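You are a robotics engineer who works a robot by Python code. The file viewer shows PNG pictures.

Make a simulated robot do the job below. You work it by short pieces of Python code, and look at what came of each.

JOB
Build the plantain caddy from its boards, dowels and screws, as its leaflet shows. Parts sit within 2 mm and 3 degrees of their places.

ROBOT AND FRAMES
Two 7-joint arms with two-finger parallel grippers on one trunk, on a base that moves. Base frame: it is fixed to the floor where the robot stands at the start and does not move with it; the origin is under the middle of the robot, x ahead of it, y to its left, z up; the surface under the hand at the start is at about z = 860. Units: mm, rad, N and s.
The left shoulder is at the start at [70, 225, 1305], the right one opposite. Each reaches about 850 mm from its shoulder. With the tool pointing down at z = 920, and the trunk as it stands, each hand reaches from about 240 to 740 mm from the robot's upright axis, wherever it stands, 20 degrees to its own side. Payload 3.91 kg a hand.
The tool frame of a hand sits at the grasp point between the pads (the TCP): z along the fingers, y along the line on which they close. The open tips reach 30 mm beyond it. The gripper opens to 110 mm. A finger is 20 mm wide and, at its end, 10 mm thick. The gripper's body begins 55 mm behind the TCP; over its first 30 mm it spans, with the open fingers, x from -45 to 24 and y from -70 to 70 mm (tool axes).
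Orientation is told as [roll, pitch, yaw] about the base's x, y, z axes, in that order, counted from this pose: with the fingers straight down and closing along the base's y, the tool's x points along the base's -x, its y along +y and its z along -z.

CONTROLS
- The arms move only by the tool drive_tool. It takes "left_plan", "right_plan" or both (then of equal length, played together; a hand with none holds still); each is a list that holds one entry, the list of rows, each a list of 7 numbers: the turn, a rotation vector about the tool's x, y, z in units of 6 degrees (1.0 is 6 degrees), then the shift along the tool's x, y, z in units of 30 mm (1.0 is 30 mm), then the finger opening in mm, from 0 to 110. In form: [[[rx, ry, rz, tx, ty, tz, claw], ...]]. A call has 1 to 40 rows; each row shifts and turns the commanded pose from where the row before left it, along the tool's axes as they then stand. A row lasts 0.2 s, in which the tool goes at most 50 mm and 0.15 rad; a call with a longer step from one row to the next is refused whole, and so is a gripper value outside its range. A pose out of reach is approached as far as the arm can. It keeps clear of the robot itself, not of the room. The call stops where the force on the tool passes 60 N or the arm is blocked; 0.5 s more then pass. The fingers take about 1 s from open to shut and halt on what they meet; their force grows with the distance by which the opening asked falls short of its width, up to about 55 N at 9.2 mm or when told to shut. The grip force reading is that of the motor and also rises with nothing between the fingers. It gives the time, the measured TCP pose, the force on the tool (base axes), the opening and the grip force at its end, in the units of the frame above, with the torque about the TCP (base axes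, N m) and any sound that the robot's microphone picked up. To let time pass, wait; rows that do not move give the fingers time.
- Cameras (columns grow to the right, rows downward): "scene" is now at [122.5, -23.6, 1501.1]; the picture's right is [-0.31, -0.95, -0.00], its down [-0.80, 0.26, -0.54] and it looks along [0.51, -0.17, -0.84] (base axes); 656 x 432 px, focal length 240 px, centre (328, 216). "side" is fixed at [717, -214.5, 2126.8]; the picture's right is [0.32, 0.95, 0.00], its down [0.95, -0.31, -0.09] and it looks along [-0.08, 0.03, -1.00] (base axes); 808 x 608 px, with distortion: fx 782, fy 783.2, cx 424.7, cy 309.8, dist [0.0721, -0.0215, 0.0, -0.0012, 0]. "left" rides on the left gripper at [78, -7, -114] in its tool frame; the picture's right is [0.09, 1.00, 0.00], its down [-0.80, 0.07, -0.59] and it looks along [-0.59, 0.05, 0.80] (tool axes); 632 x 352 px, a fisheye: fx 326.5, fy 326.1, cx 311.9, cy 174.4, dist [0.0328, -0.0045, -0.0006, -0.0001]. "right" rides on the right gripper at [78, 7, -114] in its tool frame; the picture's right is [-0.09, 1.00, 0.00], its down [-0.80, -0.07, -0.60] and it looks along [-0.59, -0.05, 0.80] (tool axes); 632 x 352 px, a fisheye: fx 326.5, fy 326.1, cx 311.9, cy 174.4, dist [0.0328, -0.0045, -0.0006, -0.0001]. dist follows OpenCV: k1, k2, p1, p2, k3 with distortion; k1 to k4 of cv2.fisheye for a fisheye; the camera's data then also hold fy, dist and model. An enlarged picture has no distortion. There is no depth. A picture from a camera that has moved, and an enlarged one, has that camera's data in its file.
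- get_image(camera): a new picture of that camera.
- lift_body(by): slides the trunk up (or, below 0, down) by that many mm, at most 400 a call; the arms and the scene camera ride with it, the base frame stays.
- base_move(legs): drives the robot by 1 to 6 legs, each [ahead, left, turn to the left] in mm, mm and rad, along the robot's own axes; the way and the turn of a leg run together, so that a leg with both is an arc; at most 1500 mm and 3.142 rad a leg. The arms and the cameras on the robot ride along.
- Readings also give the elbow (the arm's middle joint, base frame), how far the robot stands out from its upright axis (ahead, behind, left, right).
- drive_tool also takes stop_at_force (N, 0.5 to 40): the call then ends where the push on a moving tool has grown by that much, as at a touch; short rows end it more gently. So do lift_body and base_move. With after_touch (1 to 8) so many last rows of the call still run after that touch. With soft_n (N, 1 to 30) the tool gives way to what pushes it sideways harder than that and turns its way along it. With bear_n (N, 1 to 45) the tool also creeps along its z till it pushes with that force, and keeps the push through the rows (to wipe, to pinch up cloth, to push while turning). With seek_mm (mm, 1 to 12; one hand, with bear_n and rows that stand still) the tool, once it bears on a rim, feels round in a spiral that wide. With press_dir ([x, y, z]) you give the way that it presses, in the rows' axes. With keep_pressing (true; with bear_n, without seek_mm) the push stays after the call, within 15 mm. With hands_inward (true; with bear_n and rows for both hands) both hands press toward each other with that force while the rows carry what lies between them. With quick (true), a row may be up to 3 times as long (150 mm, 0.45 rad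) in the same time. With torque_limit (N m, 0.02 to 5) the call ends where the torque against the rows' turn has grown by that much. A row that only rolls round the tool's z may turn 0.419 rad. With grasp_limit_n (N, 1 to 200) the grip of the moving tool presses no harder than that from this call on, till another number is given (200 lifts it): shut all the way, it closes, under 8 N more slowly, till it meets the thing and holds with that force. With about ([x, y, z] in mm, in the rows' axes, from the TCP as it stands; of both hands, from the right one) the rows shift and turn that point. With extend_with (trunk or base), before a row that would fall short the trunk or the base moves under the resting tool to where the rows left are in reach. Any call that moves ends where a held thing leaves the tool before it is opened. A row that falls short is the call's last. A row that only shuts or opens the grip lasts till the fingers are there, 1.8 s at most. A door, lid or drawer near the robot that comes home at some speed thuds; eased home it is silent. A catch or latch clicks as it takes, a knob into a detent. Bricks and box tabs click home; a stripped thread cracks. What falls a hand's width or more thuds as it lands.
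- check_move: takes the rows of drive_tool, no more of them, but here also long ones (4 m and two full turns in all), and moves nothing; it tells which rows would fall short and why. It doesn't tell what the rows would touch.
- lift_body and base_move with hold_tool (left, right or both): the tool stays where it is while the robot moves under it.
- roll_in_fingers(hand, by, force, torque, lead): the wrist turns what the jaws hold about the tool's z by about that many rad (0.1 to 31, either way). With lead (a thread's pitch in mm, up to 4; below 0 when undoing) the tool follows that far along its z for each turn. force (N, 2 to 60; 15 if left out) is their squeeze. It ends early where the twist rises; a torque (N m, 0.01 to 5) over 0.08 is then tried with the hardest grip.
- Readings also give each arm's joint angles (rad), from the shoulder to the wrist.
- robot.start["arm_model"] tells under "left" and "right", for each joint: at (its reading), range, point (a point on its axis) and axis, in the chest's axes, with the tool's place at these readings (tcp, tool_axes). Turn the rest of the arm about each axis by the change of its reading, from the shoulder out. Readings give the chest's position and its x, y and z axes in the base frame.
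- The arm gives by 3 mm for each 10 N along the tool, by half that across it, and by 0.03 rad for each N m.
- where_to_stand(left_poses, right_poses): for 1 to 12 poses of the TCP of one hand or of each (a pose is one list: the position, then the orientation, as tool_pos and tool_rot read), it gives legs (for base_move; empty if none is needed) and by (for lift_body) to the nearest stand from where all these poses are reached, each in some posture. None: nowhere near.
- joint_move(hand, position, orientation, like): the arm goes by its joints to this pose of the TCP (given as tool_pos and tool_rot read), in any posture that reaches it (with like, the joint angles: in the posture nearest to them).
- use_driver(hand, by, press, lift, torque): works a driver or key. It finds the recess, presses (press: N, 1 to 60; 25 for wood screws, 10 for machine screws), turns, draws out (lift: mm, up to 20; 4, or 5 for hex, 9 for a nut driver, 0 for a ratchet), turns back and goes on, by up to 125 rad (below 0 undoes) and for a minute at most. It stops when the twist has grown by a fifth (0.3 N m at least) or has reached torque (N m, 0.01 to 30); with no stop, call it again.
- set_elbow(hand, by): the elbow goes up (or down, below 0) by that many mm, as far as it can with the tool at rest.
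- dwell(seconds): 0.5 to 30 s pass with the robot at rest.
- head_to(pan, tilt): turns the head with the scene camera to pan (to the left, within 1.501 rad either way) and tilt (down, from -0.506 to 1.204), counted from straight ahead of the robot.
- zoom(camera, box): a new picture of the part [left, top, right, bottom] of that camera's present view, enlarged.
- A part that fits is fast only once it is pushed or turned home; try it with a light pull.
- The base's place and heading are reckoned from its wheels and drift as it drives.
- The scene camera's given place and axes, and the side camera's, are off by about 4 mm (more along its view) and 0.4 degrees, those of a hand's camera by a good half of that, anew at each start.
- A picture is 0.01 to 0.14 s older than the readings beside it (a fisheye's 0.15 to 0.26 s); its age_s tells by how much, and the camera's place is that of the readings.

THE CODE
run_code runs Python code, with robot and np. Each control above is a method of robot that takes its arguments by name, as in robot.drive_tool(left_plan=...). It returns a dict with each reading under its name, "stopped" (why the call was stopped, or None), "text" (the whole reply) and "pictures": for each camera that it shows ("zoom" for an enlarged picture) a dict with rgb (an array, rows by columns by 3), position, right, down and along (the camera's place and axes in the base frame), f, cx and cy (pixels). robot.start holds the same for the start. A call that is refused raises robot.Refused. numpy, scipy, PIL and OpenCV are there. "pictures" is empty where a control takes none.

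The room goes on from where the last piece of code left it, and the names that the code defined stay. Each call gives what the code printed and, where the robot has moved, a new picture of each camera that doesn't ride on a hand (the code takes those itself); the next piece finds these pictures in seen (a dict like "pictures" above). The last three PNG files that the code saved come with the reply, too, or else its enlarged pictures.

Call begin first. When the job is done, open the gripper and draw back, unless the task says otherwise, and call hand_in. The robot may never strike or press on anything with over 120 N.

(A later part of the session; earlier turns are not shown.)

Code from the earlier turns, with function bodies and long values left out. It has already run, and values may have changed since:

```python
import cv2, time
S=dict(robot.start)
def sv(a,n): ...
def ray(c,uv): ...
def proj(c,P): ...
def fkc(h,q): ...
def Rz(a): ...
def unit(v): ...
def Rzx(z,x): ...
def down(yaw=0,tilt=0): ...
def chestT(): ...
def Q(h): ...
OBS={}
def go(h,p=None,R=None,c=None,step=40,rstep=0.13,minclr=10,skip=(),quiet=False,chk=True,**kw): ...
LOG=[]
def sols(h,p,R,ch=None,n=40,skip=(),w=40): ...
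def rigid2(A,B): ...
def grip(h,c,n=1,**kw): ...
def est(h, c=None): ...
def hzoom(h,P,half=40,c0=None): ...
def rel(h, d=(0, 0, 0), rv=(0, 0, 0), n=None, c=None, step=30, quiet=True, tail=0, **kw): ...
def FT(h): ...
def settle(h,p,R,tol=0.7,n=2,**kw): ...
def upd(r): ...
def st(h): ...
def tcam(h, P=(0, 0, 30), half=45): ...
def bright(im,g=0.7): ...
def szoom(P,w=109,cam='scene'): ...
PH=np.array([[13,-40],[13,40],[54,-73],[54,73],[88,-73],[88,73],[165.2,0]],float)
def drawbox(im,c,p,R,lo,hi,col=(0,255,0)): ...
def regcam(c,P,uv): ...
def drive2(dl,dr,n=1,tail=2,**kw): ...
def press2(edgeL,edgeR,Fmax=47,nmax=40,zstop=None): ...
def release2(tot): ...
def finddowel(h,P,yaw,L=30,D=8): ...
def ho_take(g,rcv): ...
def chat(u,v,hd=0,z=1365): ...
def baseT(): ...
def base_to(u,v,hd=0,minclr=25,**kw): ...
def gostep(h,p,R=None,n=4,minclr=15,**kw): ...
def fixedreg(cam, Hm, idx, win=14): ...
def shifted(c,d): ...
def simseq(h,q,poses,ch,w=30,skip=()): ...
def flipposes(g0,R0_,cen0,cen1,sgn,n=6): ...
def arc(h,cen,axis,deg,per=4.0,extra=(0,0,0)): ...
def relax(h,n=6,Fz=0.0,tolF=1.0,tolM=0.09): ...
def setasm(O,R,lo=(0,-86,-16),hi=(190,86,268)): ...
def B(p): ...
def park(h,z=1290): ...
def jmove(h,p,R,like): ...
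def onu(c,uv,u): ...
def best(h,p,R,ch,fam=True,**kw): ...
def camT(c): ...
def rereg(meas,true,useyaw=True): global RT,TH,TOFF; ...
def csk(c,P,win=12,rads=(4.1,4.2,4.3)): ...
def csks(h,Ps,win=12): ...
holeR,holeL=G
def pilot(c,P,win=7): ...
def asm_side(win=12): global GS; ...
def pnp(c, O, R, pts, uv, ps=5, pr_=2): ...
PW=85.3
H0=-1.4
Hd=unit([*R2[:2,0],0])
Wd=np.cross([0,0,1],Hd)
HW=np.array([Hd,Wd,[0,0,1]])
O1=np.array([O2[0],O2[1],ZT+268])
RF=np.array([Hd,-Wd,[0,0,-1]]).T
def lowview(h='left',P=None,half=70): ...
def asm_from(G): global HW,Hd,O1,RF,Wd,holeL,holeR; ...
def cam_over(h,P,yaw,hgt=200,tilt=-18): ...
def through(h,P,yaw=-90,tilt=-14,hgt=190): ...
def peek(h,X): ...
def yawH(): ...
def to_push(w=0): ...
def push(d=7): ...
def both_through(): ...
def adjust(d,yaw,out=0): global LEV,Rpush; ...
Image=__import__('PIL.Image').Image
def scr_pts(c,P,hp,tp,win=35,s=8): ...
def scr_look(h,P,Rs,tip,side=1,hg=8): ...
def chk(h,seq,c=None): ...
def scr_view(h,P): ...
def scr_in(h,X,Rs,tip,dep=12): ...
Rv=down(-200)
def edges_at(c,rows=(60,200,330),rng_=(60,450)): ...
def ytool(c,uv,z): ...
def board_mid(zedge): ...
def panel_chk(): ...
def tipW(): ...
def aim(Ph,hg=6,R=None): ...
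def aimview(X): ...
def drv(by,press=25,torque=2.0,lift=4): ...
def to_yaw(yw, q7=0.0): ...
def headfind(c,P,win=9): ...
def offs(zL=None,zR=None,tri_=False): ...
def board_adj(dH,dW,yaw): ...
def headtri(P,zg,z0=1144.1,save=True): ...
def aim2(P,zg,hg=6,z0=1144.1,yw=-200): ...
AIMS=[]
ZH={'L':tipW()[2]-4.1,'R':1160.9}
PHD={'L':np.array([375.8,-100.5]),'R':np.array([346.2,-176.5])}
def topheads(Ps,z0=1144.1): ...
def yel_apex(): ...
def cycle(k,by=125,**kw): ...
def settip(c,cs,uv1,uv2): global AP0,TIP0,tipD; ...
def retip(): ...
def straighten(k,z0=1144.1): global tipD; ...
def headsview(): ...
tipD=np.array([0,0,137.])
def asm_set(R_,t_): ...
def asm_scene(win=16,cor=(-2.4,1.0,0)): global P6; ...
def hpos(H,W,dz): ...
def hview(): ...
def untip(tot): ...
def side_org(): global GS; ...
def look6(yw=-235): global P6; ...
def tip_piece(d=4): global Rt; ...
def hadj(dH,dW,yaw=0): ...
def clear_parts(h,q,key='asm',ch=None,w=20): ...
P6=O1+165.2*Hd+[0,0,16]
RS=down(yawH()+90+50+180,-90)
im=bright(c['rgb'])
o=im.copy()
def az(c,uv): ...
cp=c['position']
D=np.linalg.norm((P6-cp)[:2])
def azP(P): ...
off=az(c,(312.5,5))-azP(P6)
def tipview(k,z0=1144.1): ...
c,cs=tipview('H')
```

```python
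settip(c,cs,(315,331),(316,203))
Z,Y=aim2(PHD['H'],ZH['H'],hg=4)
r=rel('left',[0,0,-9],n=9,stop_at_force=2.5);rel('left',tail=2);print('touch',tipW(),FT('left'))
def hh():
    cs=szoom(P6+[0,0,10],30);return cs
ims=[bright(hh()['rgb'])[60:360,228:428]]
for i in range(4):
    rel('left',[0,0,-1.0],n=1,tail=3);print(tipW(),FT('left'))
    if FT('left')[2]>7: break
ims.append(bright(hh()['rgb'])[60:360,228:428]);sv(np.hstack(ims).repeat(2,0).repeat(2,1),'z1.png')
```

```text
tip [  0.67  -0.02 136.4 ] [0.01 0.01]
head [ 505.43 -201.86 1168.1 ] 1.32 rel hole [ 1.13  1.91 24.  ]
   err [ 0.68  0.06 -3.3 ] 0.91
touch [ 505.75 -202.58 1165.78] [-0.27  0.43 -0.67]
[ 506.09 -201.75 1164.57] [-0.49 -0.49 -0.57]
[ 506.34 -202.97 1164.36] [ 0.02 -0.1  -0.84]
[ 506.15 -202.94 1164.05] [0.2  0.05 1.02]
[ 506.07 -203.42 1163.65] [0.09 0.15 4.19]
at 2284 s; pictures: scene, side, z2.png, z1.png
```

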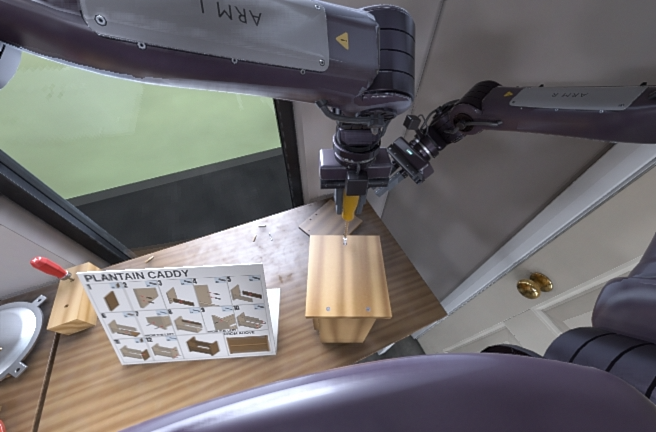

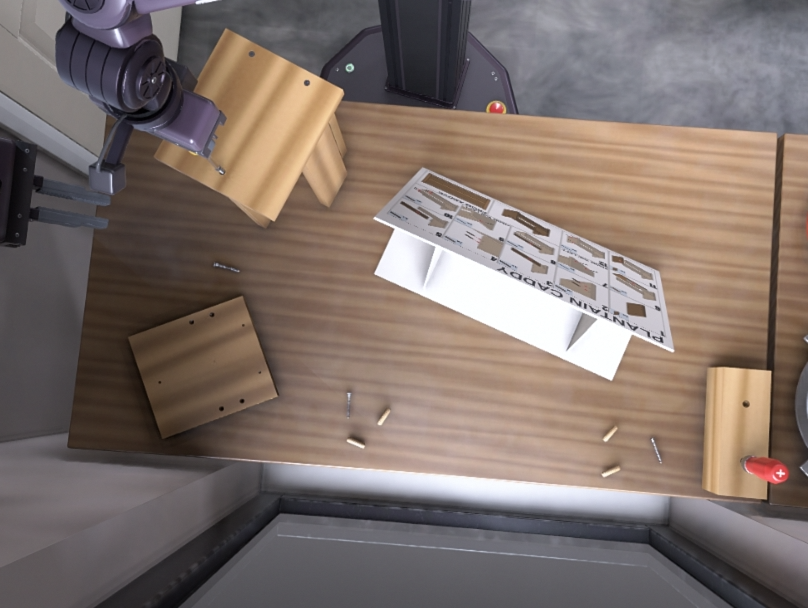

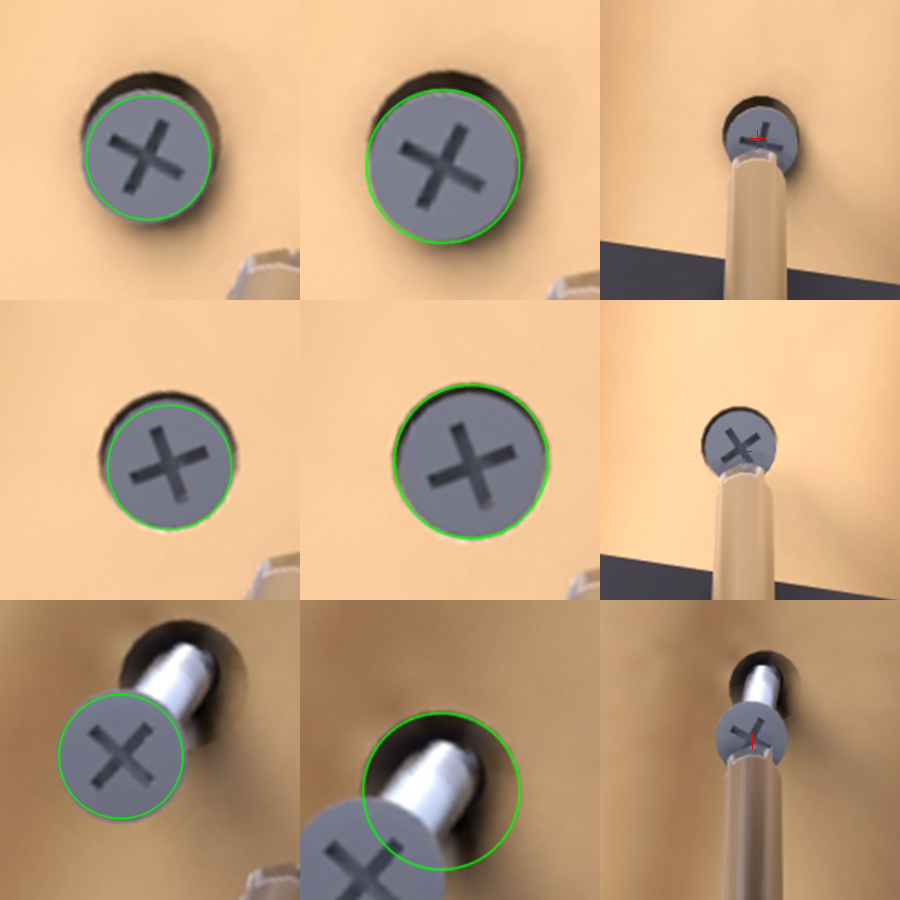

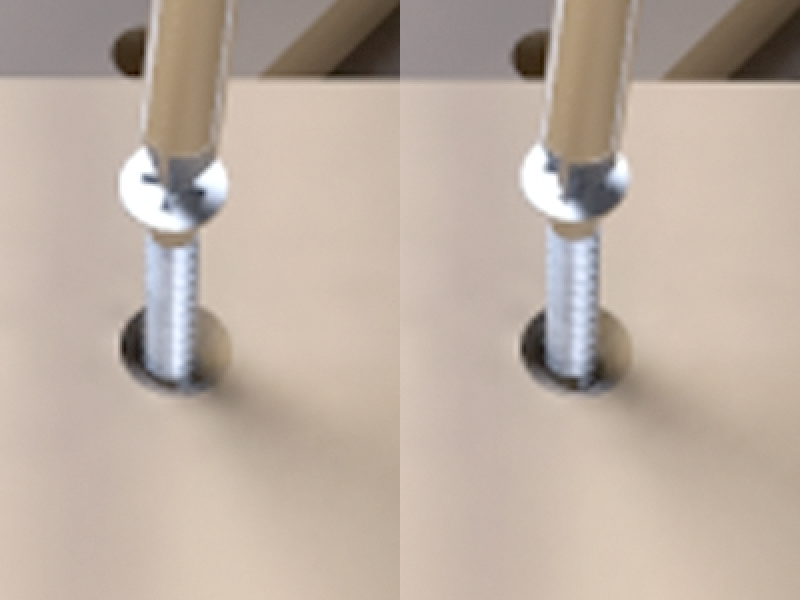

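```python
rel('left',[0,0,-1.2],n=1,tail=3);print(tipW(),FT('left'));F0=FT('left')[2]
ims=[];cur=np.zeros(2)
for tg in[(0.8,1.2),(1.5,2.3),(0,0),(-1.2,-1.8),(-2.5,-3.5),(-1.2,-1.8)]:
    d=np.array(tg)-cur;cur=np.array(tg);rel('left',d[0]*Hd+d[1]*Wd,n=2,tail=3);F=FT('left')@HW.T;print(tg,tipW(),F)
    ims.append(bright(hh()['rgb'])[90:300,268:388])
    if F[2]<F0-4: break
sv(np.hstack(ims).repeat(2,0).repeat(2,1),'z1.png')
```

```text
[ 506.3  -203.68 1163.59] [0.29 0.25 5.97]
(0.8, 1.2) [ 506.16 -203.36 1163.84] [-0.02 -0.65  5.81]
(1.5, 2.3) [ 508.4  -202.68 1163.04] [-0.58 -1.24  6.04]
(0, 0) [ 507.67 -202.35 1163.37] [0.39 0.29 6.24]
(-1.2, -1.8) [ 505.62 -204.62 1162.99] [0.5  0.79 6.17]
(-2.5, -3.5) [ 504.15 -204.78 1163.01] [0.39 1.11 5.99]
(-1.2, -1.8) [ 503.71 -205.19 1163.75] [ 0.72 -0.57  5.83]
at 2291 s; pictures: scene, side, z1.png
```

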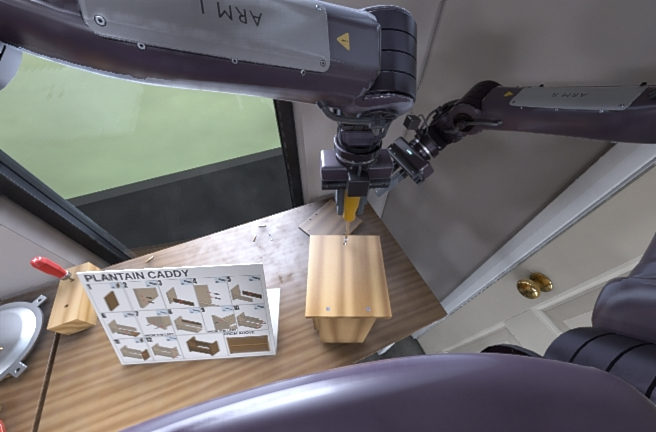

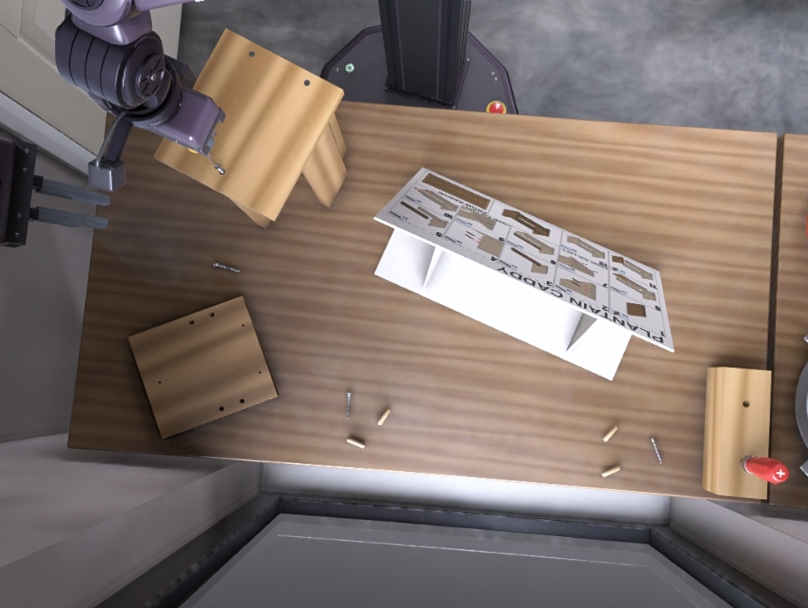

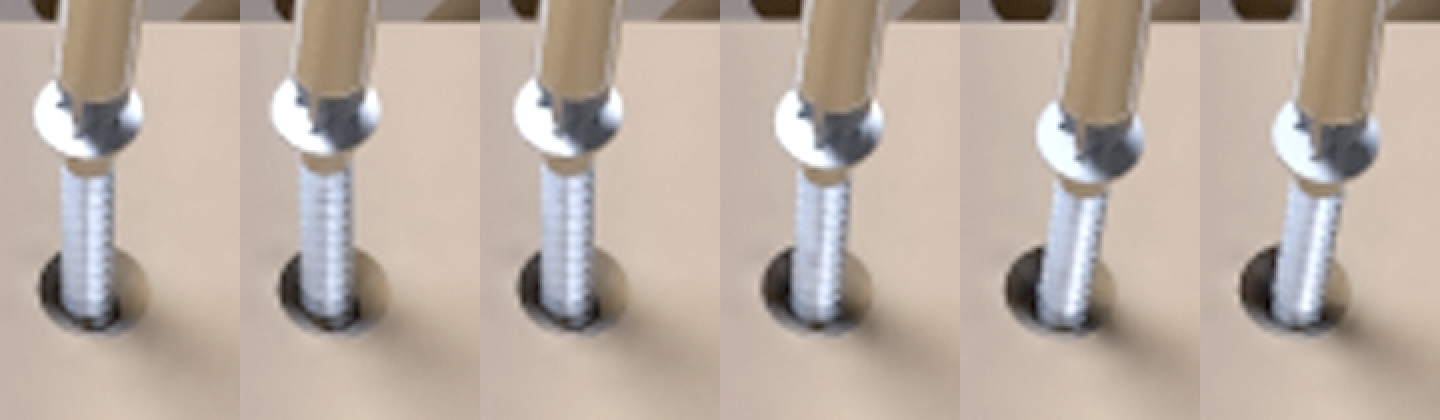

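```python
for i in range(4):
    F=FT('left')
    if F[2]<0.3: break
    rel('left',[0,0,max(0.6,(F[2]+0.8)/2.8*0.8)],n=1,tail=3)
print(tipW(),FT('left'))
C0=np.r_[Y[:2],0];ims=[]
for a in np.deg2rad(np.arange(230,230+400,45)):
    tg=C0+4.6*(np.cos(a)*Hd+np.sin(a)*Wd)
    if not ims: cur=tipW()*[1,1,0]
    rel('left',tg-cur,n=2,tail=2);cur=tg;F=FT('left')@HW.T;print(int(np.rad2deg(a))%360,F)
    ims.append(bright(hh()['rgb'])[90:300,258:398])
    if np.hypot(*F[:2])>2: break
rel('left',C0-cur,n=2,tail=2);rel('left',[0,0,10],n=3);rel('left',14*Wd,n=2,tail=2)
sv(np.hstack(ims),'z3.png');Zt,Yt,_,_=headtri(C0,1167)
```

```text
[ 504.62 -203.96 1163.72] [-0.15  0.13 -0.65]
230 [1.51 1.07 1.19]
275 [-0.32  1.34 -0.24]
320 [-0.47  0.26 -0.39]
5 [-0.32 -0.44  0.22]
50 [ 0.42 -1.17  0.1 ]
95 [ 1.62 -1.61  1.03]
head [ 505.03 -203.22 1166.51] 0.03 rel hole [-1.55 -0.23 22.41] 0.98 1.17 hole [ 506.54 -203.64] [-1.58 -0.08]
at 2302 s; pictures: scene, side, z3.png, z1.png
```

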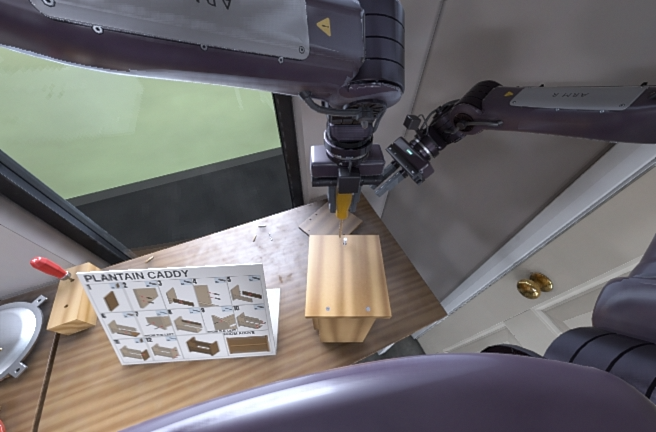

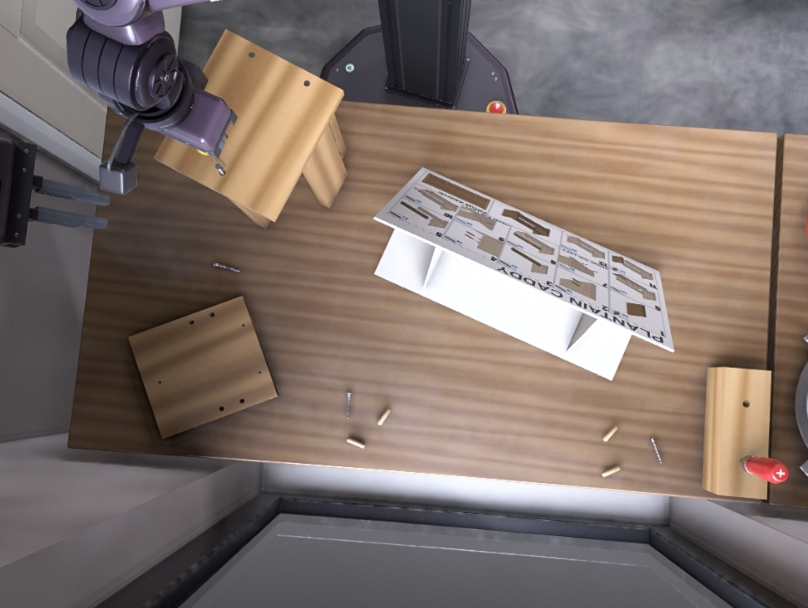

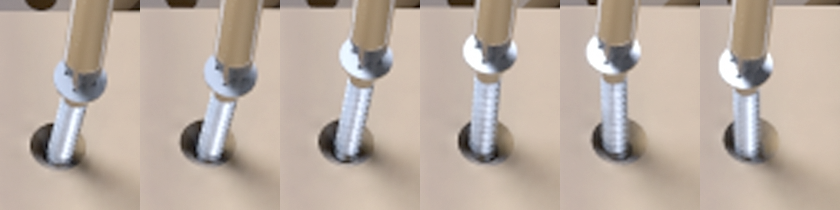

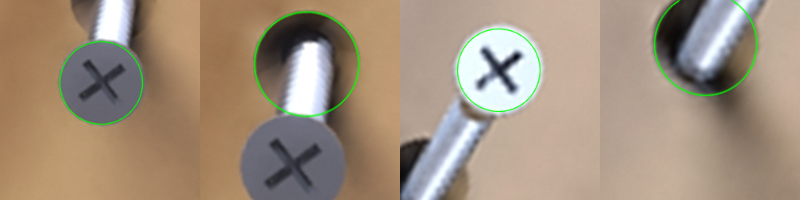

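```python
go('left',[450,-30,1335],Rv,quiet=True)
G=np.array([csk(szoom(P,60),P,10)[0] for P in(holeR,holeL)]+[Yt-[-1.58,-0.08,0]])+[-2.4,1.0,0];R_,t_=rigid2(PH[[0,1,6]],G);asm_set(R_,t_);setasm(O1,RF,lo=(-2,-86,-42));P6=O1+165.2*Hd+[0,0,16];print(P6,yawH())
RH=Rzx(Wd,[0,0,-1]);yw=yawH()+90
def hp(H,W,z): return np.r_[(O1+H*Hd+W*Wd)[:2],z]
ps=[([580,-370,1240],down(240,-5)),([580,-370,1240],down(160,0)),([580,-370,1235],down(90,10)),([590,-350,1190],down(yw,50)),(hp(262,-85,1130),RH),(hp(255,-72,1050),RH)]
print(simseq('right',Q('right'),ps,chestT(),w=46))
for p,R in ps: go('right',p,R,c=50,quiet=True)
go('right',hp(164,-72,1050),RH,skip=('asm',));settle('right',hp(164,-66,1050),RH);print(st('right'))
def handle_in_tool():
    c=tcam('right',(40,0,55),120);p,R=est('right');im=bright(c['rgb'])
    drawbox(im,c,R.T@(O1-p),R.T@RF,[146.3,-8,0],[181.3,8,268]);sv(im,'z1.png');return c
c=handle_in_tool()
```

```text
[ 505.6  -202.56 1144.1 ] -23.63108628710409
(array([ 0.7 ,  0.95, -1.49,  1.19,  0.26,  1.18,  1.01]), np.float64(0.0), (27, 'asm', 'fing'), np.float64(0.11))
r p=[ 477.  -268.3 1051.7] z=[ 0.4   0.92 -0.  ] x=[-0. -0. -1.] F=[ 0.3 -0.2 -0.2] M=[-0.02  0.    0.03] w=50.3 g=0.1 q=[ 0.69  1.12 -1.71  1.51  0.46  1.03  0.98] clr=(-43, 'asm', 'fing')
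r p=[ 478.6 -261.9 1049.5] z=[0.4  0.92 0.  ] x=[ 0. -0. -1.] F=[-0.3 -0.2 -0.3] M=[-0.    0.01 -0.02] w=50.3 g=0.0 q=[ 0.69  1.11 -1.72  1.51  0.46  1.02  0.96] clr=(-50, 'asm', 'fing')
at 2319 s; pictures: scene, side, z1.png
```

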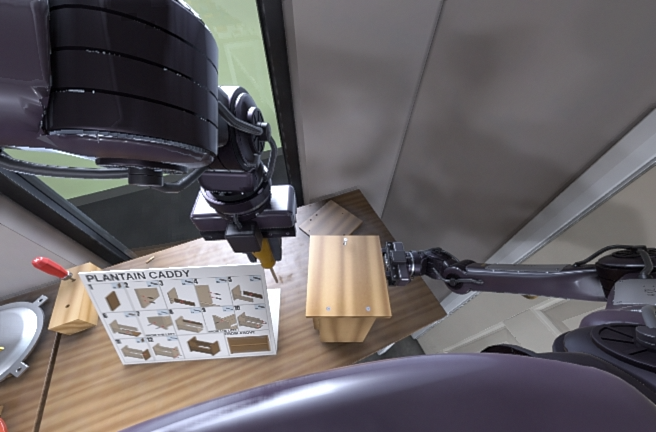

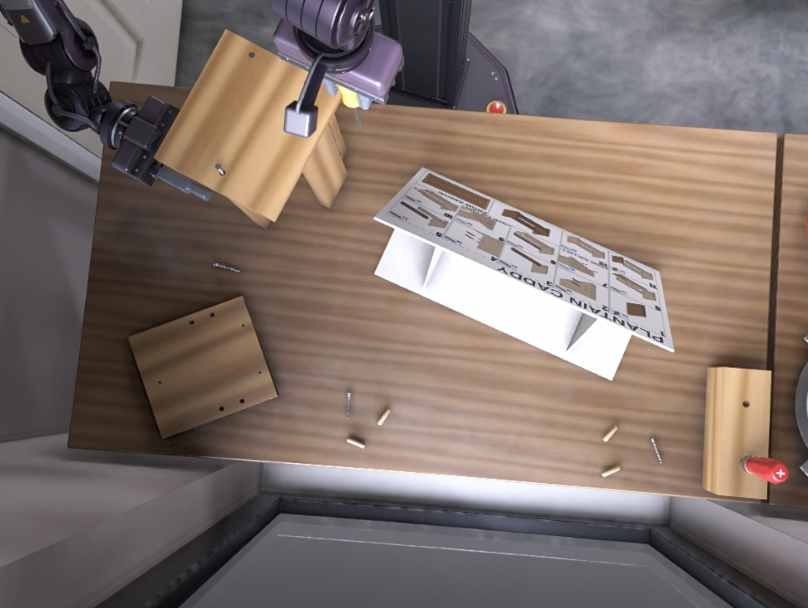

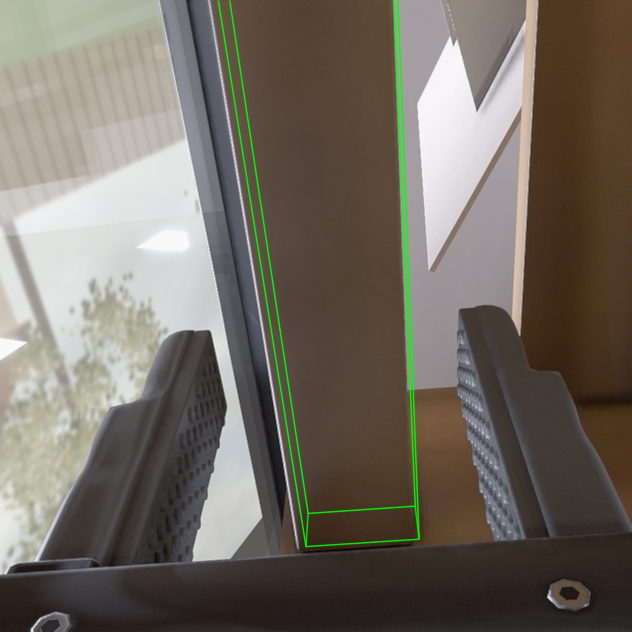

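```python
def edge_mid(zedge,half,xs=(20,40),tol=3.0):
    c=tcam('right',(30,0,zedge),90);g=cv2.GaussianBlur(np.log(c['rgb'].astype(np.float32)+20),(0,0),1.0);ys=np.arange(-half-6,half+6,0.05);out=[]
    from scipy.ndimage import map_coordinates as mc
    im=bright(c['rgb'])
    for x in xs:
        uv=proj(c,np.c_[np.full_like(ys,x),ys,np.full_like(ys,zedge)]);pr=np.array([mc(g[...,k],[uv[:,1],uv[:,0]],order=1) for k in range(3)]).T
        d=np.linalg.norm(np.gradient(pr,axis=0),axis=1);a=ys[(d*(np.abs(ys+half)<tol)).argmax()];b=ys[(d*(np.abs(ys-half)<tol)).argmax()];out.append((round(a,2),round(b,2),round((a+b)/2,2)))
        for y in(a,b): cv2.drawMarker(im,tuple(np.int32(proj(c,[x,y,zedge]))),(0,255,0),cv2.MARKER_CROSS,10)
    sv(im,'z1.png');print(np.array(out));return np.mean(out,0)[2]
m=edge_mid(58.5,17.5,(40,60))
R=est('right')[1];r=rel('right',R[:,2]*54+R[:,1]*m,n=20,tail=3,stop_at_force=2.5);print(st('right'))
m=edge_mid(4.5,17.5,(30,50))
```

```text
[[-19.4   16.4   -1.5 ]
 [-19.25  16.55  -1.35]]
r p=[ 501.6 -212.5 1048.8] z=[0.4  0.92 0.  ] x=[ 0.01 -0.   -1.  ] F=[-0.2  0.2  0. ] M=[-0.01 -0.01  0.  ] w=50.3 g=0.0 q=[ 0.72  1.02 -1.72  1.54  0.4   0.9   0.92] clr=(-63, 'asm', 'fing')
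[[-18.2   17.95  -0.12]
 [-18.05  18.15   0.05]]
at 2324 s; pictures: scene, side, z1.png
```

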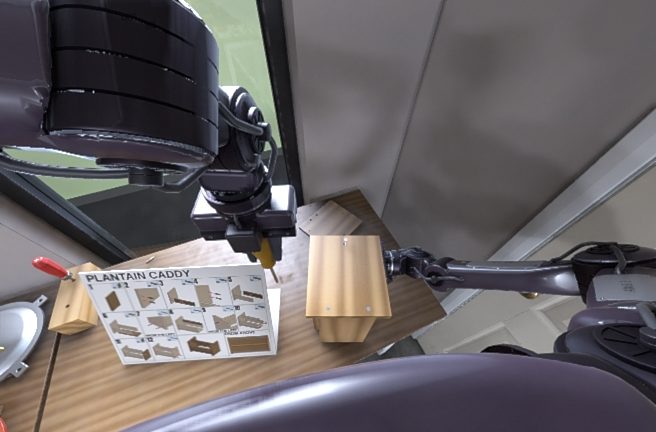

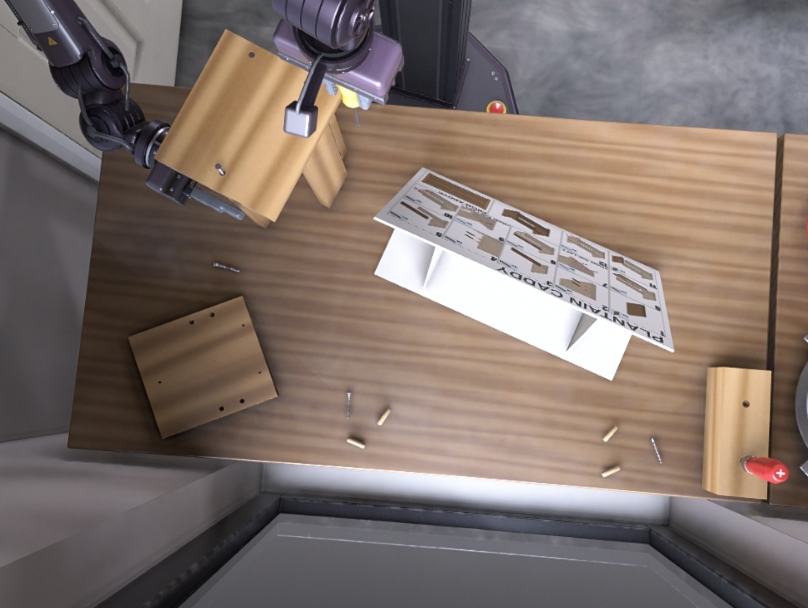

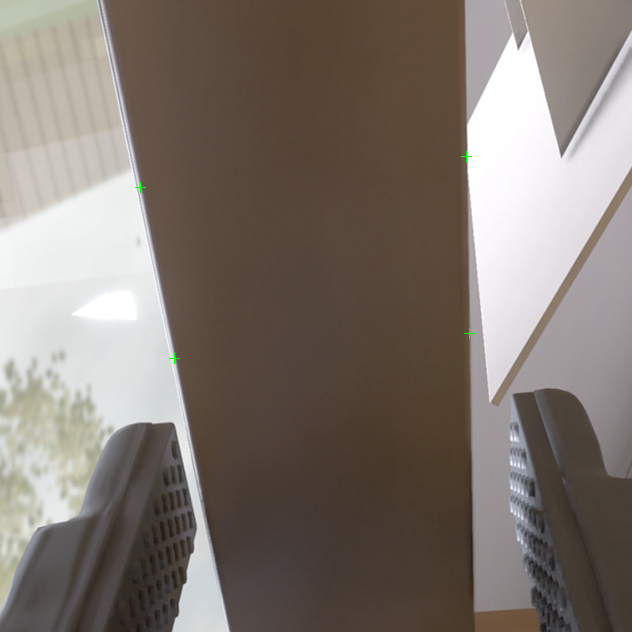

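```python
PHD['H']=Zt[:2].copy();ZH['H']=1166.4
Z,Y=aim2(PHD['H'],ZH['H'])
grip('right',38,2);grip('right',0,2);print(st('right'))
r=cycle('H')
c,cs=tipview('H')
```

```text
head [ 504.25 -202.44 1166.4 ] 0.98 rel hole [-1.55 -0.28 22.3 ]
   err [ 0.9  -0.92 -5.84] 0.72
   err [-0.03 -0.12 -5.38] 0.59
r p=[ 501.3 -212.9 1049.6] z=[0.4  0.92 0.  ] x=[ 0.  0. -1.] F=[-0.4  0.2  0.1] M=[ 0.1  -0.01  0.01] w=35.3 g=55.0 q=[ 0.72  1.02 -1.71  1.54  0.4   0.91  0.93] clr=(-63, 'asm', 'fing')
head [ 504.96 -203.08 1166.4 ] 1.12 rel hole [-0.83 -0.57 22.3 ]
   err [ 1.78 -1.74 -6.72] 0.99
   err [ 0.89 -1.37 -6.58] 0.82
   err [ 0.68 -0.55 -6.24] 0.47
  >> turned: 0.855
l p=[ 504.9 -203.2 1305.5] z=[ 0.01 -0.01 -1.  ] x=[ 0.78  0.63 -0.  ] F=[ 0.3 -0.3  0. ] M=[ 0.   -0.01  0.  ] w=26.6 g=51.5 q=[ 2.4  -0.17 -2.03  1.55 -0.94  0.81  1.12] clr=(106, 'asm', 'fing')
r p=[ 501.4 -212.8 1049.6] z=[0.4  0.92 0.  ] x=[ 0.  0. -1.] F=[ 1.1 -0.7 -0.4] M=[0.03 0.09 0.  ] w=35.3 g=55.3 q=[ 0.72  1.02 -1.71  1.54  0.39  0.9   0.93] clr=(-61, 'asm', 'fing')
tip [ 506.36 -204.48 1168.74]
H head now 1166.2 stopped None
[315.92 316.96]
[320.13 204.16]
[ 506.1  -204.36 1166.16] [-2.29 -0.21  0.  ]
at 2398 s; pictures: scene, side, z1.png, z2.png
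```

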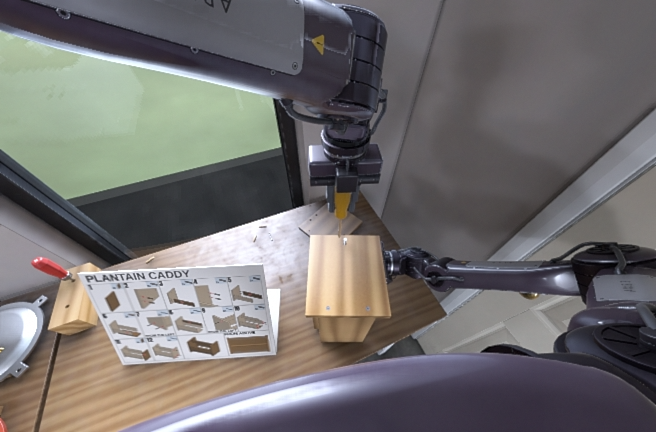

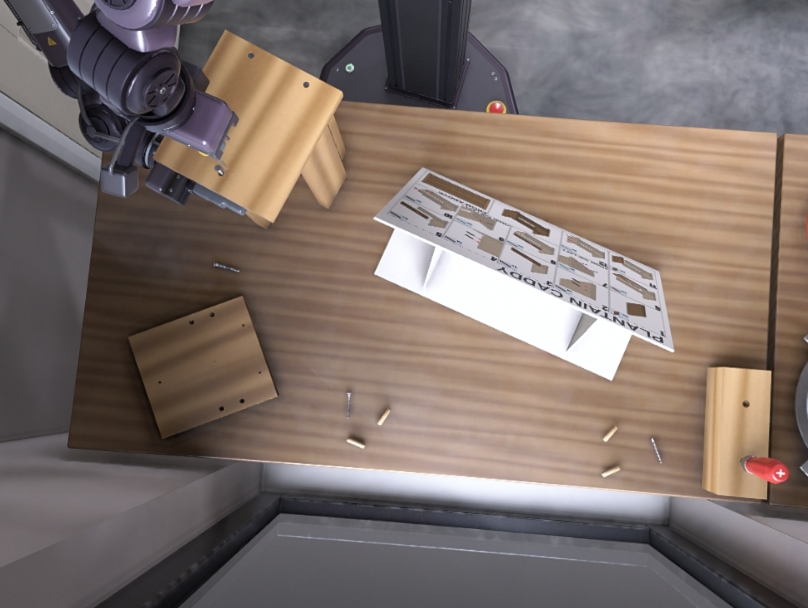

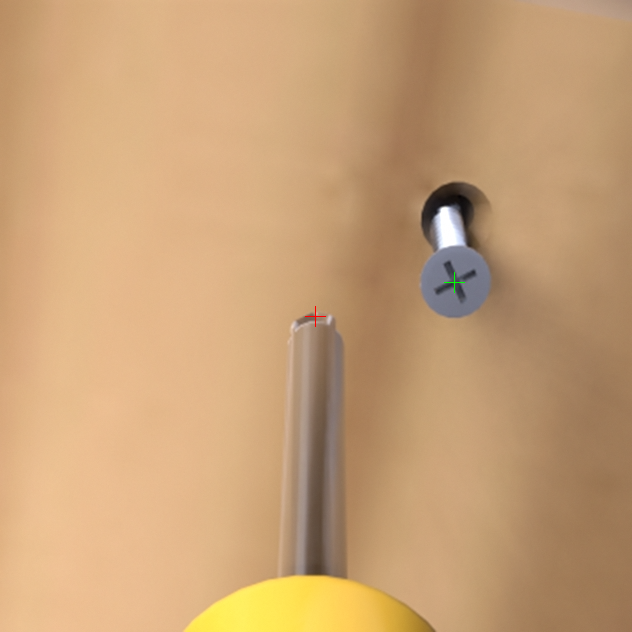

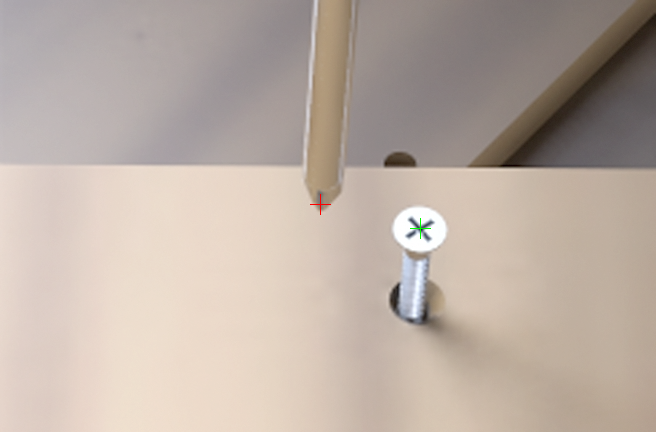

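```python
sv(np.vstack(AIMS[-2:]),'z2.png');print([l for l in [t for t in LOG if 'turned' in t][-1].split('\n') if not l.startswith(('right_','chest','trunk','robot x','stands','head','left_'))])
Zt,Yt,_,_=headtri(PHD['H'],1166.3);print(st('right'))
```

```text
['clock: 2394.1', 'turned: 0.855']
head [ 506.01 -204.53 1165.89] 0.11 rel hole [-1.13  0.88 21.79] 1.27 1.17 hole [ 506.69 -205.78] [-2.5  -0.42]
r p=[ 501.5 -212.8 1049.6] z=[0.4  0.92 0.  ] x=[ 0.  0. -1.] F=[ 1.2  0.  -0.2] M=[-0.02  0.12 -0.02] w=35.3 g=55.0 q=[ 0.72  1.02 -1.71  1.54  0.4   0.9   0.93] clr=(-62, 'asm', 'fing')
at 2398 s; pictures: z2.png, z1.png
```

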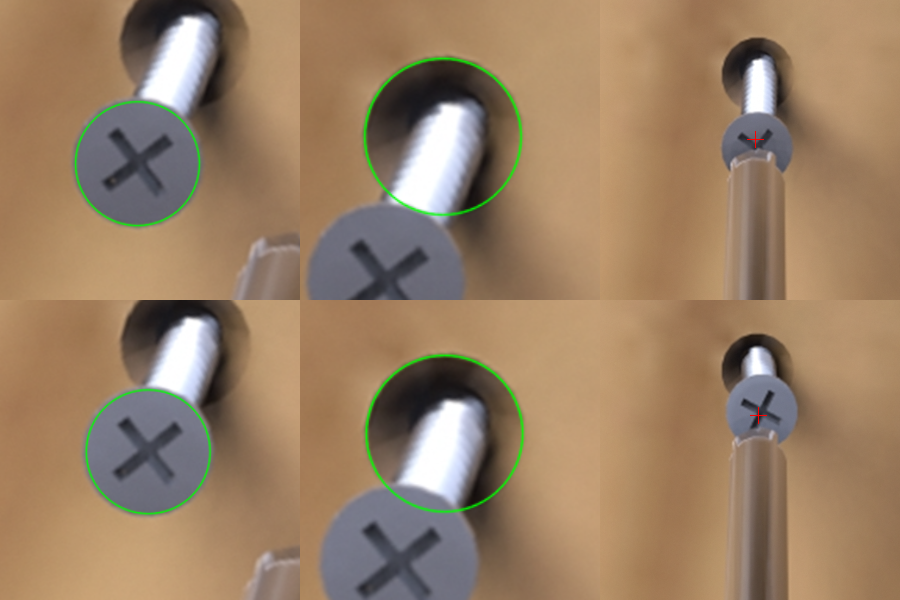

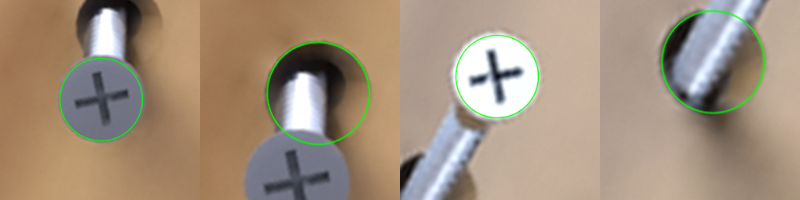

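```python
settip(c,cs,(315,318),(321,212));ZH['H']=1165.9
r=cycle('H')
c,cs=tipview('H')
```

```text
tip [  0.16   0.01 137.67] [0.09 0.09]
head [ 505.75 -203.15 1165.9 ] 1.21 rel hole [-0.96  1.09 21.8 ]
   err [ 0.56 -0.26 -6.66] 0.94
  >> the left upper arm leant on something, up to 82 N | hardest press of base, trunk or arm so far: 77 N | stops so far: 1 | stopped: the arm was blocked; the commanded pose is now the measured one | turned: 2.548
l p=[ 503.8 -202.2 1300.3] z=[ 0.01 -0.01 -1.  ] x=[-0.42 -0.91  0.  ] F=[-0.4  1.4 -1.1] M=[0.12 0.1  0.02] w=26.6 g=52.5 q=[ 2.62 -0.28 -2.28  1.62 -0.4   0.92 -1.24] clr=(102, 'asm', 'fing') STOP the arm was blocked; the commanded pose 
r p=[ 501.3 -213.  1049.5] z=[0.41 0.91 0.  ] x=[ 0.  0. -1.] F=[-1.   0.   3.2] M=[-0.06  0.1  -0.02] w=35.3 g=55.3 q=[ 0.72  1.02 -1.71  1.54  0.4   0.9   0.93] clr=(-64, 'asm', 'fing') STOP the arm was blocked; the commanded pose 
tip [ 506.29 -203.79 1162.27]
H head now 1165.2 stopped the arm was blocked; the commanded pose is now the measured one
  >> the left upper arm leant on something, up to 27 N | hardest press of base, trunk or arm so far: 77 N | stops so far: 1
  >> hardest press of base, trunk or arm so far: 77 N | stops so far: 1
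  >> hardest press of base, trunk or arm so far: 77 N | stops so far: 1
  >> hardest press of base, trunk or arm so far: 77 N | stops so far: 1
  >> hardest press of base, trunk or arm so far: 77 N | stops so far: 1
[315.78 316.57]
[325.64 207.79]
[ 506.75 -204.01 1165.17] [-1.43  0.21  0.  ]
at 2431 s; hardest press of base, trunk or arm so far: 77 N; pictures: scene, side, z1.png, z2.png
```

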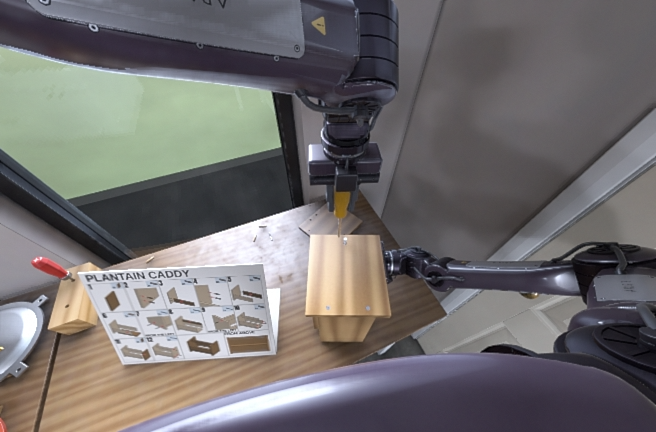

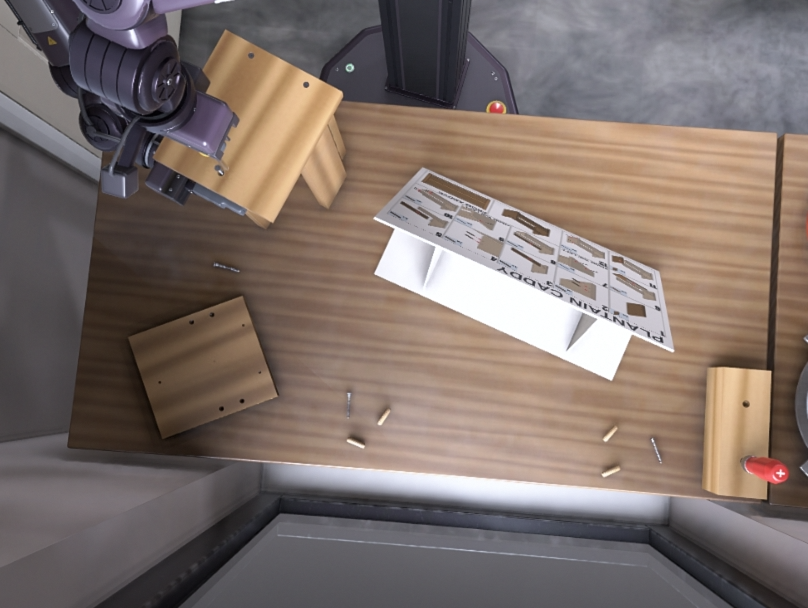

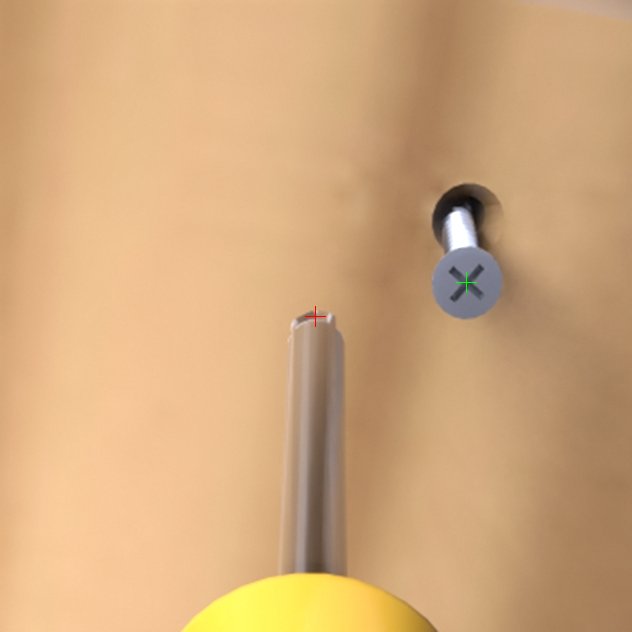

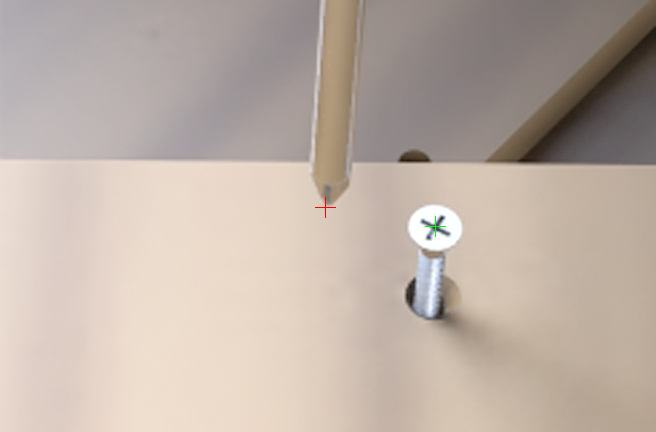

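```python
print([t for t in LOG if 'leant' in t][0].split('\n')[-6:])
cp,cR=chestT();cam=cR.T@(camT(seen['scene'])['position']-cp);print('scene cam in chest',cam,S['head pan, tilt'])
def uarm(q):
    pts=fkc('left',np.array(q))[2];a,b=pts[1],pts[3];out=[]
    for hc in(cam,cam-[60,0,0]):
        t=np.clip((hc-a)@(b-a)/((b-a)@(b-a)),0,1);out.append(round(float(np.linalg.norm(a+t*(b-a)-hc))))
    return np.round(b),out
for q in([2.62,-0.28,-2.28,1.62,-0.4,0.92,-1.24],[2.8,-0.05,-2.35,1.94,-0.35,0.9,-2.36],[2.73,-0.03,-2.31,1.97,-0.44,0.81,-2.43],[2.71,0.26,-2.29,2.1,-0.73,0.79,-2.31],Q('left')): print(q,uarm(q))
for bs in[(110,0,-28),(100,-10,-30),(90,0,-33),(120,10,-33)]:
    ch=chat(*bs,1434);print(bs,Rz(-bs[2])@(P6-[bs[0],bs[1],0]))
    for m,q,c in [o for o in sols('left',P6+[0,0,160],down(-300),ch,n=16) if o[1][2]<-0.4][:3]: print('   L',round(m,2),q,uarm(q))
    for W in(-12,-70): print('   R',best('right',hp(165,W,1050),RH,ch,skip=('asm',)))
Image.new('RGB',(8,8)).save('z0.png')
```

```text
['chest axes: [[0.8231, -0.5679, -0.0027], [0.5679, 0.8231, 0.0021], [0.001, -0.0033, 1.0]]', 'head pan, tilt: [-0.199, 0.902]', 'hardest press of base, trunk or arm so far: 77 N', 'stops so far: 1', 'stopped: the arm was blocked; the commanded pose is now the measured one', 'turned: 2.548']
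scene cam in chest [125.2  -13.98 204.22] [-0.199, 0.902]
[2.62, -0.28, -2.28, 1.62, -0.4, 0.92, -1.24] (array([217., 129., 241.]), [172, 204])
[2.8, -0.05, -2.35, 1.94, -0.35, 0.9, -2.36] (array([177., 198., 277.]), [220, 234])
[2.73, -0.03, -2.31, 1.97, -0.44, 0.81, -2.43] (array([196., 203., 270.]), [226, 243])
[2.71, 0.26, -2.29, 2.1, -0.73, 0.79, -2.31] (array([199., 290., 262.]), [282, 289])
[ 2.35 -0.12 -1.98  1.55 -1.06  0.79  0.  ] (array([280., 174., 204.]), [231, 259])
(110, 0, -28) [ 444.39    6.87 1144.1 ]
   L 0.32 [ 2.31  0.16 -2.03  1.71 -1.15  0.68 -1.66] (array([291., 258., 196.]), [282, 296])
   R (np.float64(0.95), array([ 0.82,  0.67, -1.61,  1.31, -0.03,  0.99,  0.77]), (84, 'table', 'cam'))
   R (np.float64(0.91), array([ 0.79,  0.76, -1.51,  1.28, -0.2 ,  1.1 ,  0.65]), (84, 'table', 'cam'))
(100, -10, -30) [ 447.54   36.04 1144.1 ]
   R (np.float64(0.96), array([ 0.74,  0.56, -1.37,  1.22, -0.43,  0.96,  0.51]), (84, 'table', 'cam'))
   R (np.float64(0.93), array([ 0.78,  0.67, -1.44,  1.22, -0.38,  1.08,  0.54]), (84, 'table', 'cam'))
(90, 0, -33) [ 458.87   56.47 1144.1 ]
   L 0.36 [ 2.37  0.26 -2.14  1.76 -1.1   0.69 -1.65] (array([278., 288., 204.]), [293, 303])
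   R (np.float64(0.89), array([ 0.87,  0.49, -1.6 ,  1.14, -0.15,  1.04,  0.73]), (84, 'table', 'cam'))
   R (np.float64(0.87), array([ 0.85,  0.56, -1.49,  1.1 , -0.41,  1.13,  0.53]), (84, 'table', 'cam'))
(120, 10, -33) [ 439.16   31.74 1144.1 ]
   L 0.28 [ 2.31  0.25 -2.02  1.77 -1.19  0.65 -1.6 ] (array([289., 283., 193.]), [294, 304])
   R (np.float64(0.98), array([ 0.84,  0.58, -1.58,  1.24, -0.2 ,  1.03,  0.67]), (84, 'table', 'cam'))
   R (np.float64(0.86), array([ 0.87,  0.67, -1.62,  1.22, -0.16,  1.14,  0.7 ]), (84, 'table', 'cam'))
at 2431 s; hardest press of base, trunk or arm so far: 77 N; pictures: z0.png
```

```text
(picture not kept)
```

```python
_upd0=upd
def upd(r):
    for k,v in r.items():
        if k not in('pictures',): S[k]=v
    LOG.append(r['text'])
    known=('clock','left_','right_','trunk travel','robot x','stands out','chest ','head pan','left joints allow','right joints allow','hardest press of base, trunk or arm so far: 77 N','stops so far: 1')
    ex=[l for l in r['text'].split('\n') if not l.startswith(known) and 'changed by as much as was asked' not in l]
    if ex: print('  >>',' | '.join(ex))
    return r
rel('left',[0,0,22],n=2);go('left',[470,-20,1338],down(-190),quiet=True)
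grip('right',50,2);R=est('right')[1];rel('right',-R[:,2]*62,n=12,tail=1)
OBS_asm=OBS.pop('asm');base_to(105,5,-31);OBS['asm']=OBS_asm
print(st('left'));print(st('right'))
cS=[szoom(P,70) for P in(holeR,holeL,P6)];res=[csk(c,P,20) for c,P in zip(cS,(holeR,holeL,P6))];G=np.array([r[0] for r in res]);print(G-[holeR,holeL,P6])
sv(np.hstack([cv2.resize(r[3],(250,250)) for r in res]),'z1.png')
```

```text
base [101.6   6.2 -30.8] (27, 'knob', 'wrist', 'right') None
l p=[ 426.5 -124.6 1338.4] z=[ 0. -0. -1.] x=[ 0.88 -0.48  0.  ] F=[ 0.2 -0.4 -0.6] M=[ 0.01 -0.02 -0.01] w=26.6 g=52.3 q=[ 2.49  0.46 -1.89  2.17 -1.18  0.73  0.2 ] clr=(139, 'asm', 'fing')
r p=[ 352.2 -367.  1048.6] z=[0.68 0.74 0.  ] x=[ 0.01  0.   -1.  ] F=[-0.1  1.4  1.2] M=[-0.01 -0.    0.  ] w=49.7 g=0.0 q=[ 0.65  1.12 -1.67  1.5   0.44  1.04  0.96] clr=(27, 'knob', 'wrist')
[[ 6.   -0.42  0.  ]
 [ 6.42 -0.25  0.  ]
 [ 6.67 -0.42  0.  ]]
at 2440 s; hardest press of base, trunk or arm so far: 77 N; pictures: scene, side, z1.png
```

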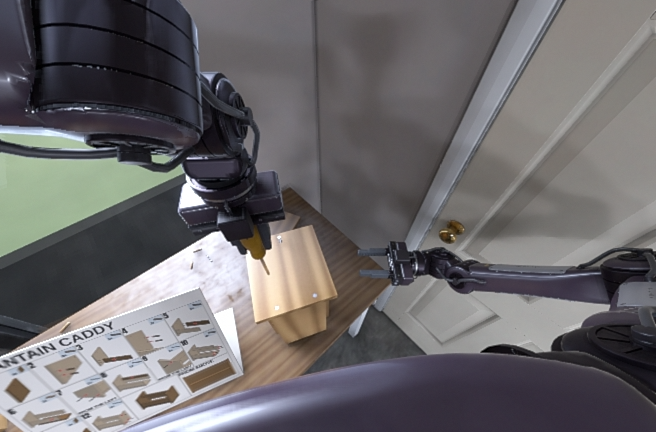

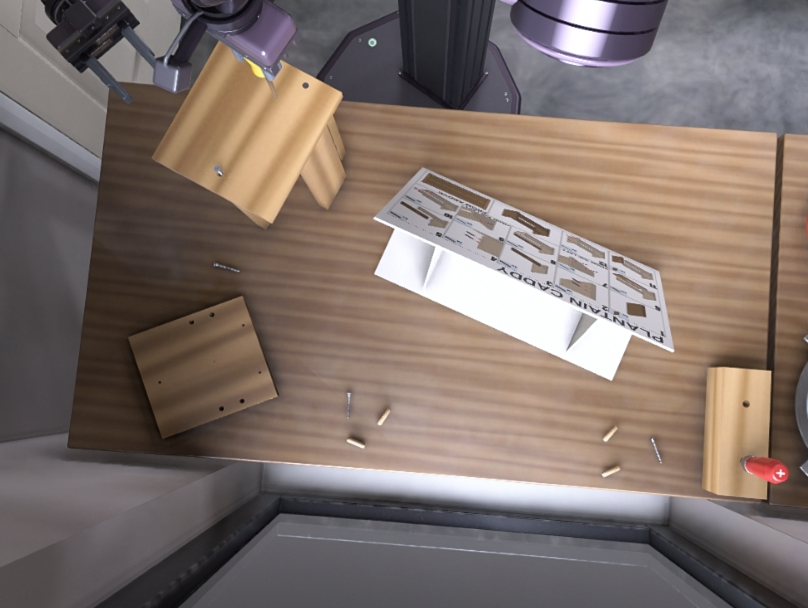

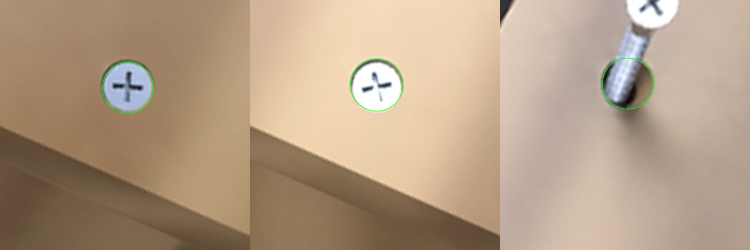

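```python
G=G+[-2.0,1.7,0];R_,t_=rigid2(PH[[0,1,6]],G);dP=-P6;asm_set(R_,t_);setasm(O1,RF,lo=(-2,-86,-42));P6=O1+165.2*Hd+[0,0,16];dP=dP+P6;print(P6,yawH())
RH=Rzx(Wd,[0,0,-1])
go('right',hp(165,-135,1050),RH);go('right',hp(165,-70,1050),RH,skip=('asm',),quiet=True);settle('right',hp(165,-66,1050),RH)
m=edge_mid(58.5,17.9,(40,60),tol=4.5)
R=est('right')[1];r=rel('right',R[:,2]*54+R[:,1]*m,n=20,tail=3,stop_at_force=2.5);print(st('right'))
m=edge_mid(4.5,17.9,(30,50));sv(np.array(Image.open('z1.png')),'z3.png')
PHD['H']=P6[:2]+[-0.7,1.2];ZH['H']=1165.2
c,cs=tipview('H');print(st('left'),uarm(Q('left')))
```

```text
[ 509.96 -201.23 1144.1 ] -23.636299725665143
r p=[ 454.7 -323.  1050.4] z=[0.4  0.92 0.  ] x=[ 0.  0. -1.] F=[ 0.3  0.4 -0.3] M=[-0.01 -0.02  0.03] w=49.7 g=0.0 q=[ 0.92  0.75 -1.76  1.17  0.16  1.24  0.94] clr=(17, 'asm', 'fing')
[[-16.2  19.6   1.7]
 [-16.1  21.9   2.9]]
r p=[ 503.2 -211.  1051.8] z=[ 0.4   0.92 -0.  ] x=[-0. -0. -1.] F=[0.4 0.2 0.1] M=[-0.01  0.02 -0.01] w=49.7 g=0.0 q=[ 0.91  0.58 -1.75  1.25  0.12  0.99  0.9 ] clr=(-65, 'asm', 'fing')
[[-18.35  17.1   -0.62]
 [-18.2   17.25  -0.47]]
[315.73 316.49]
[316.63 196.14]
[ 507.68 -200.75 1165.2 ] [-3.93  0.64  0.  ]
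l p=[ 512.7 -185.4 1313.6] z=[ 0.  0. -1.] x=[ 0.94 -0.34  0.  ] F=[-0.  -0.3 -0.6] M=[ 0.03 -0.02  0.01] w=26.6 g=52.5 q=[ 2.36  0.29 -2.06  1.8  -1.18  0.67  0.07] clr=(115, 'asm', 'fing') (array([277., 297., 202.]), [297, 305])
at 2453 s; hardest press of base, trunk or arm so far: 77 N; pictures: scene, side, z3.png, z1.png, z2.png
```

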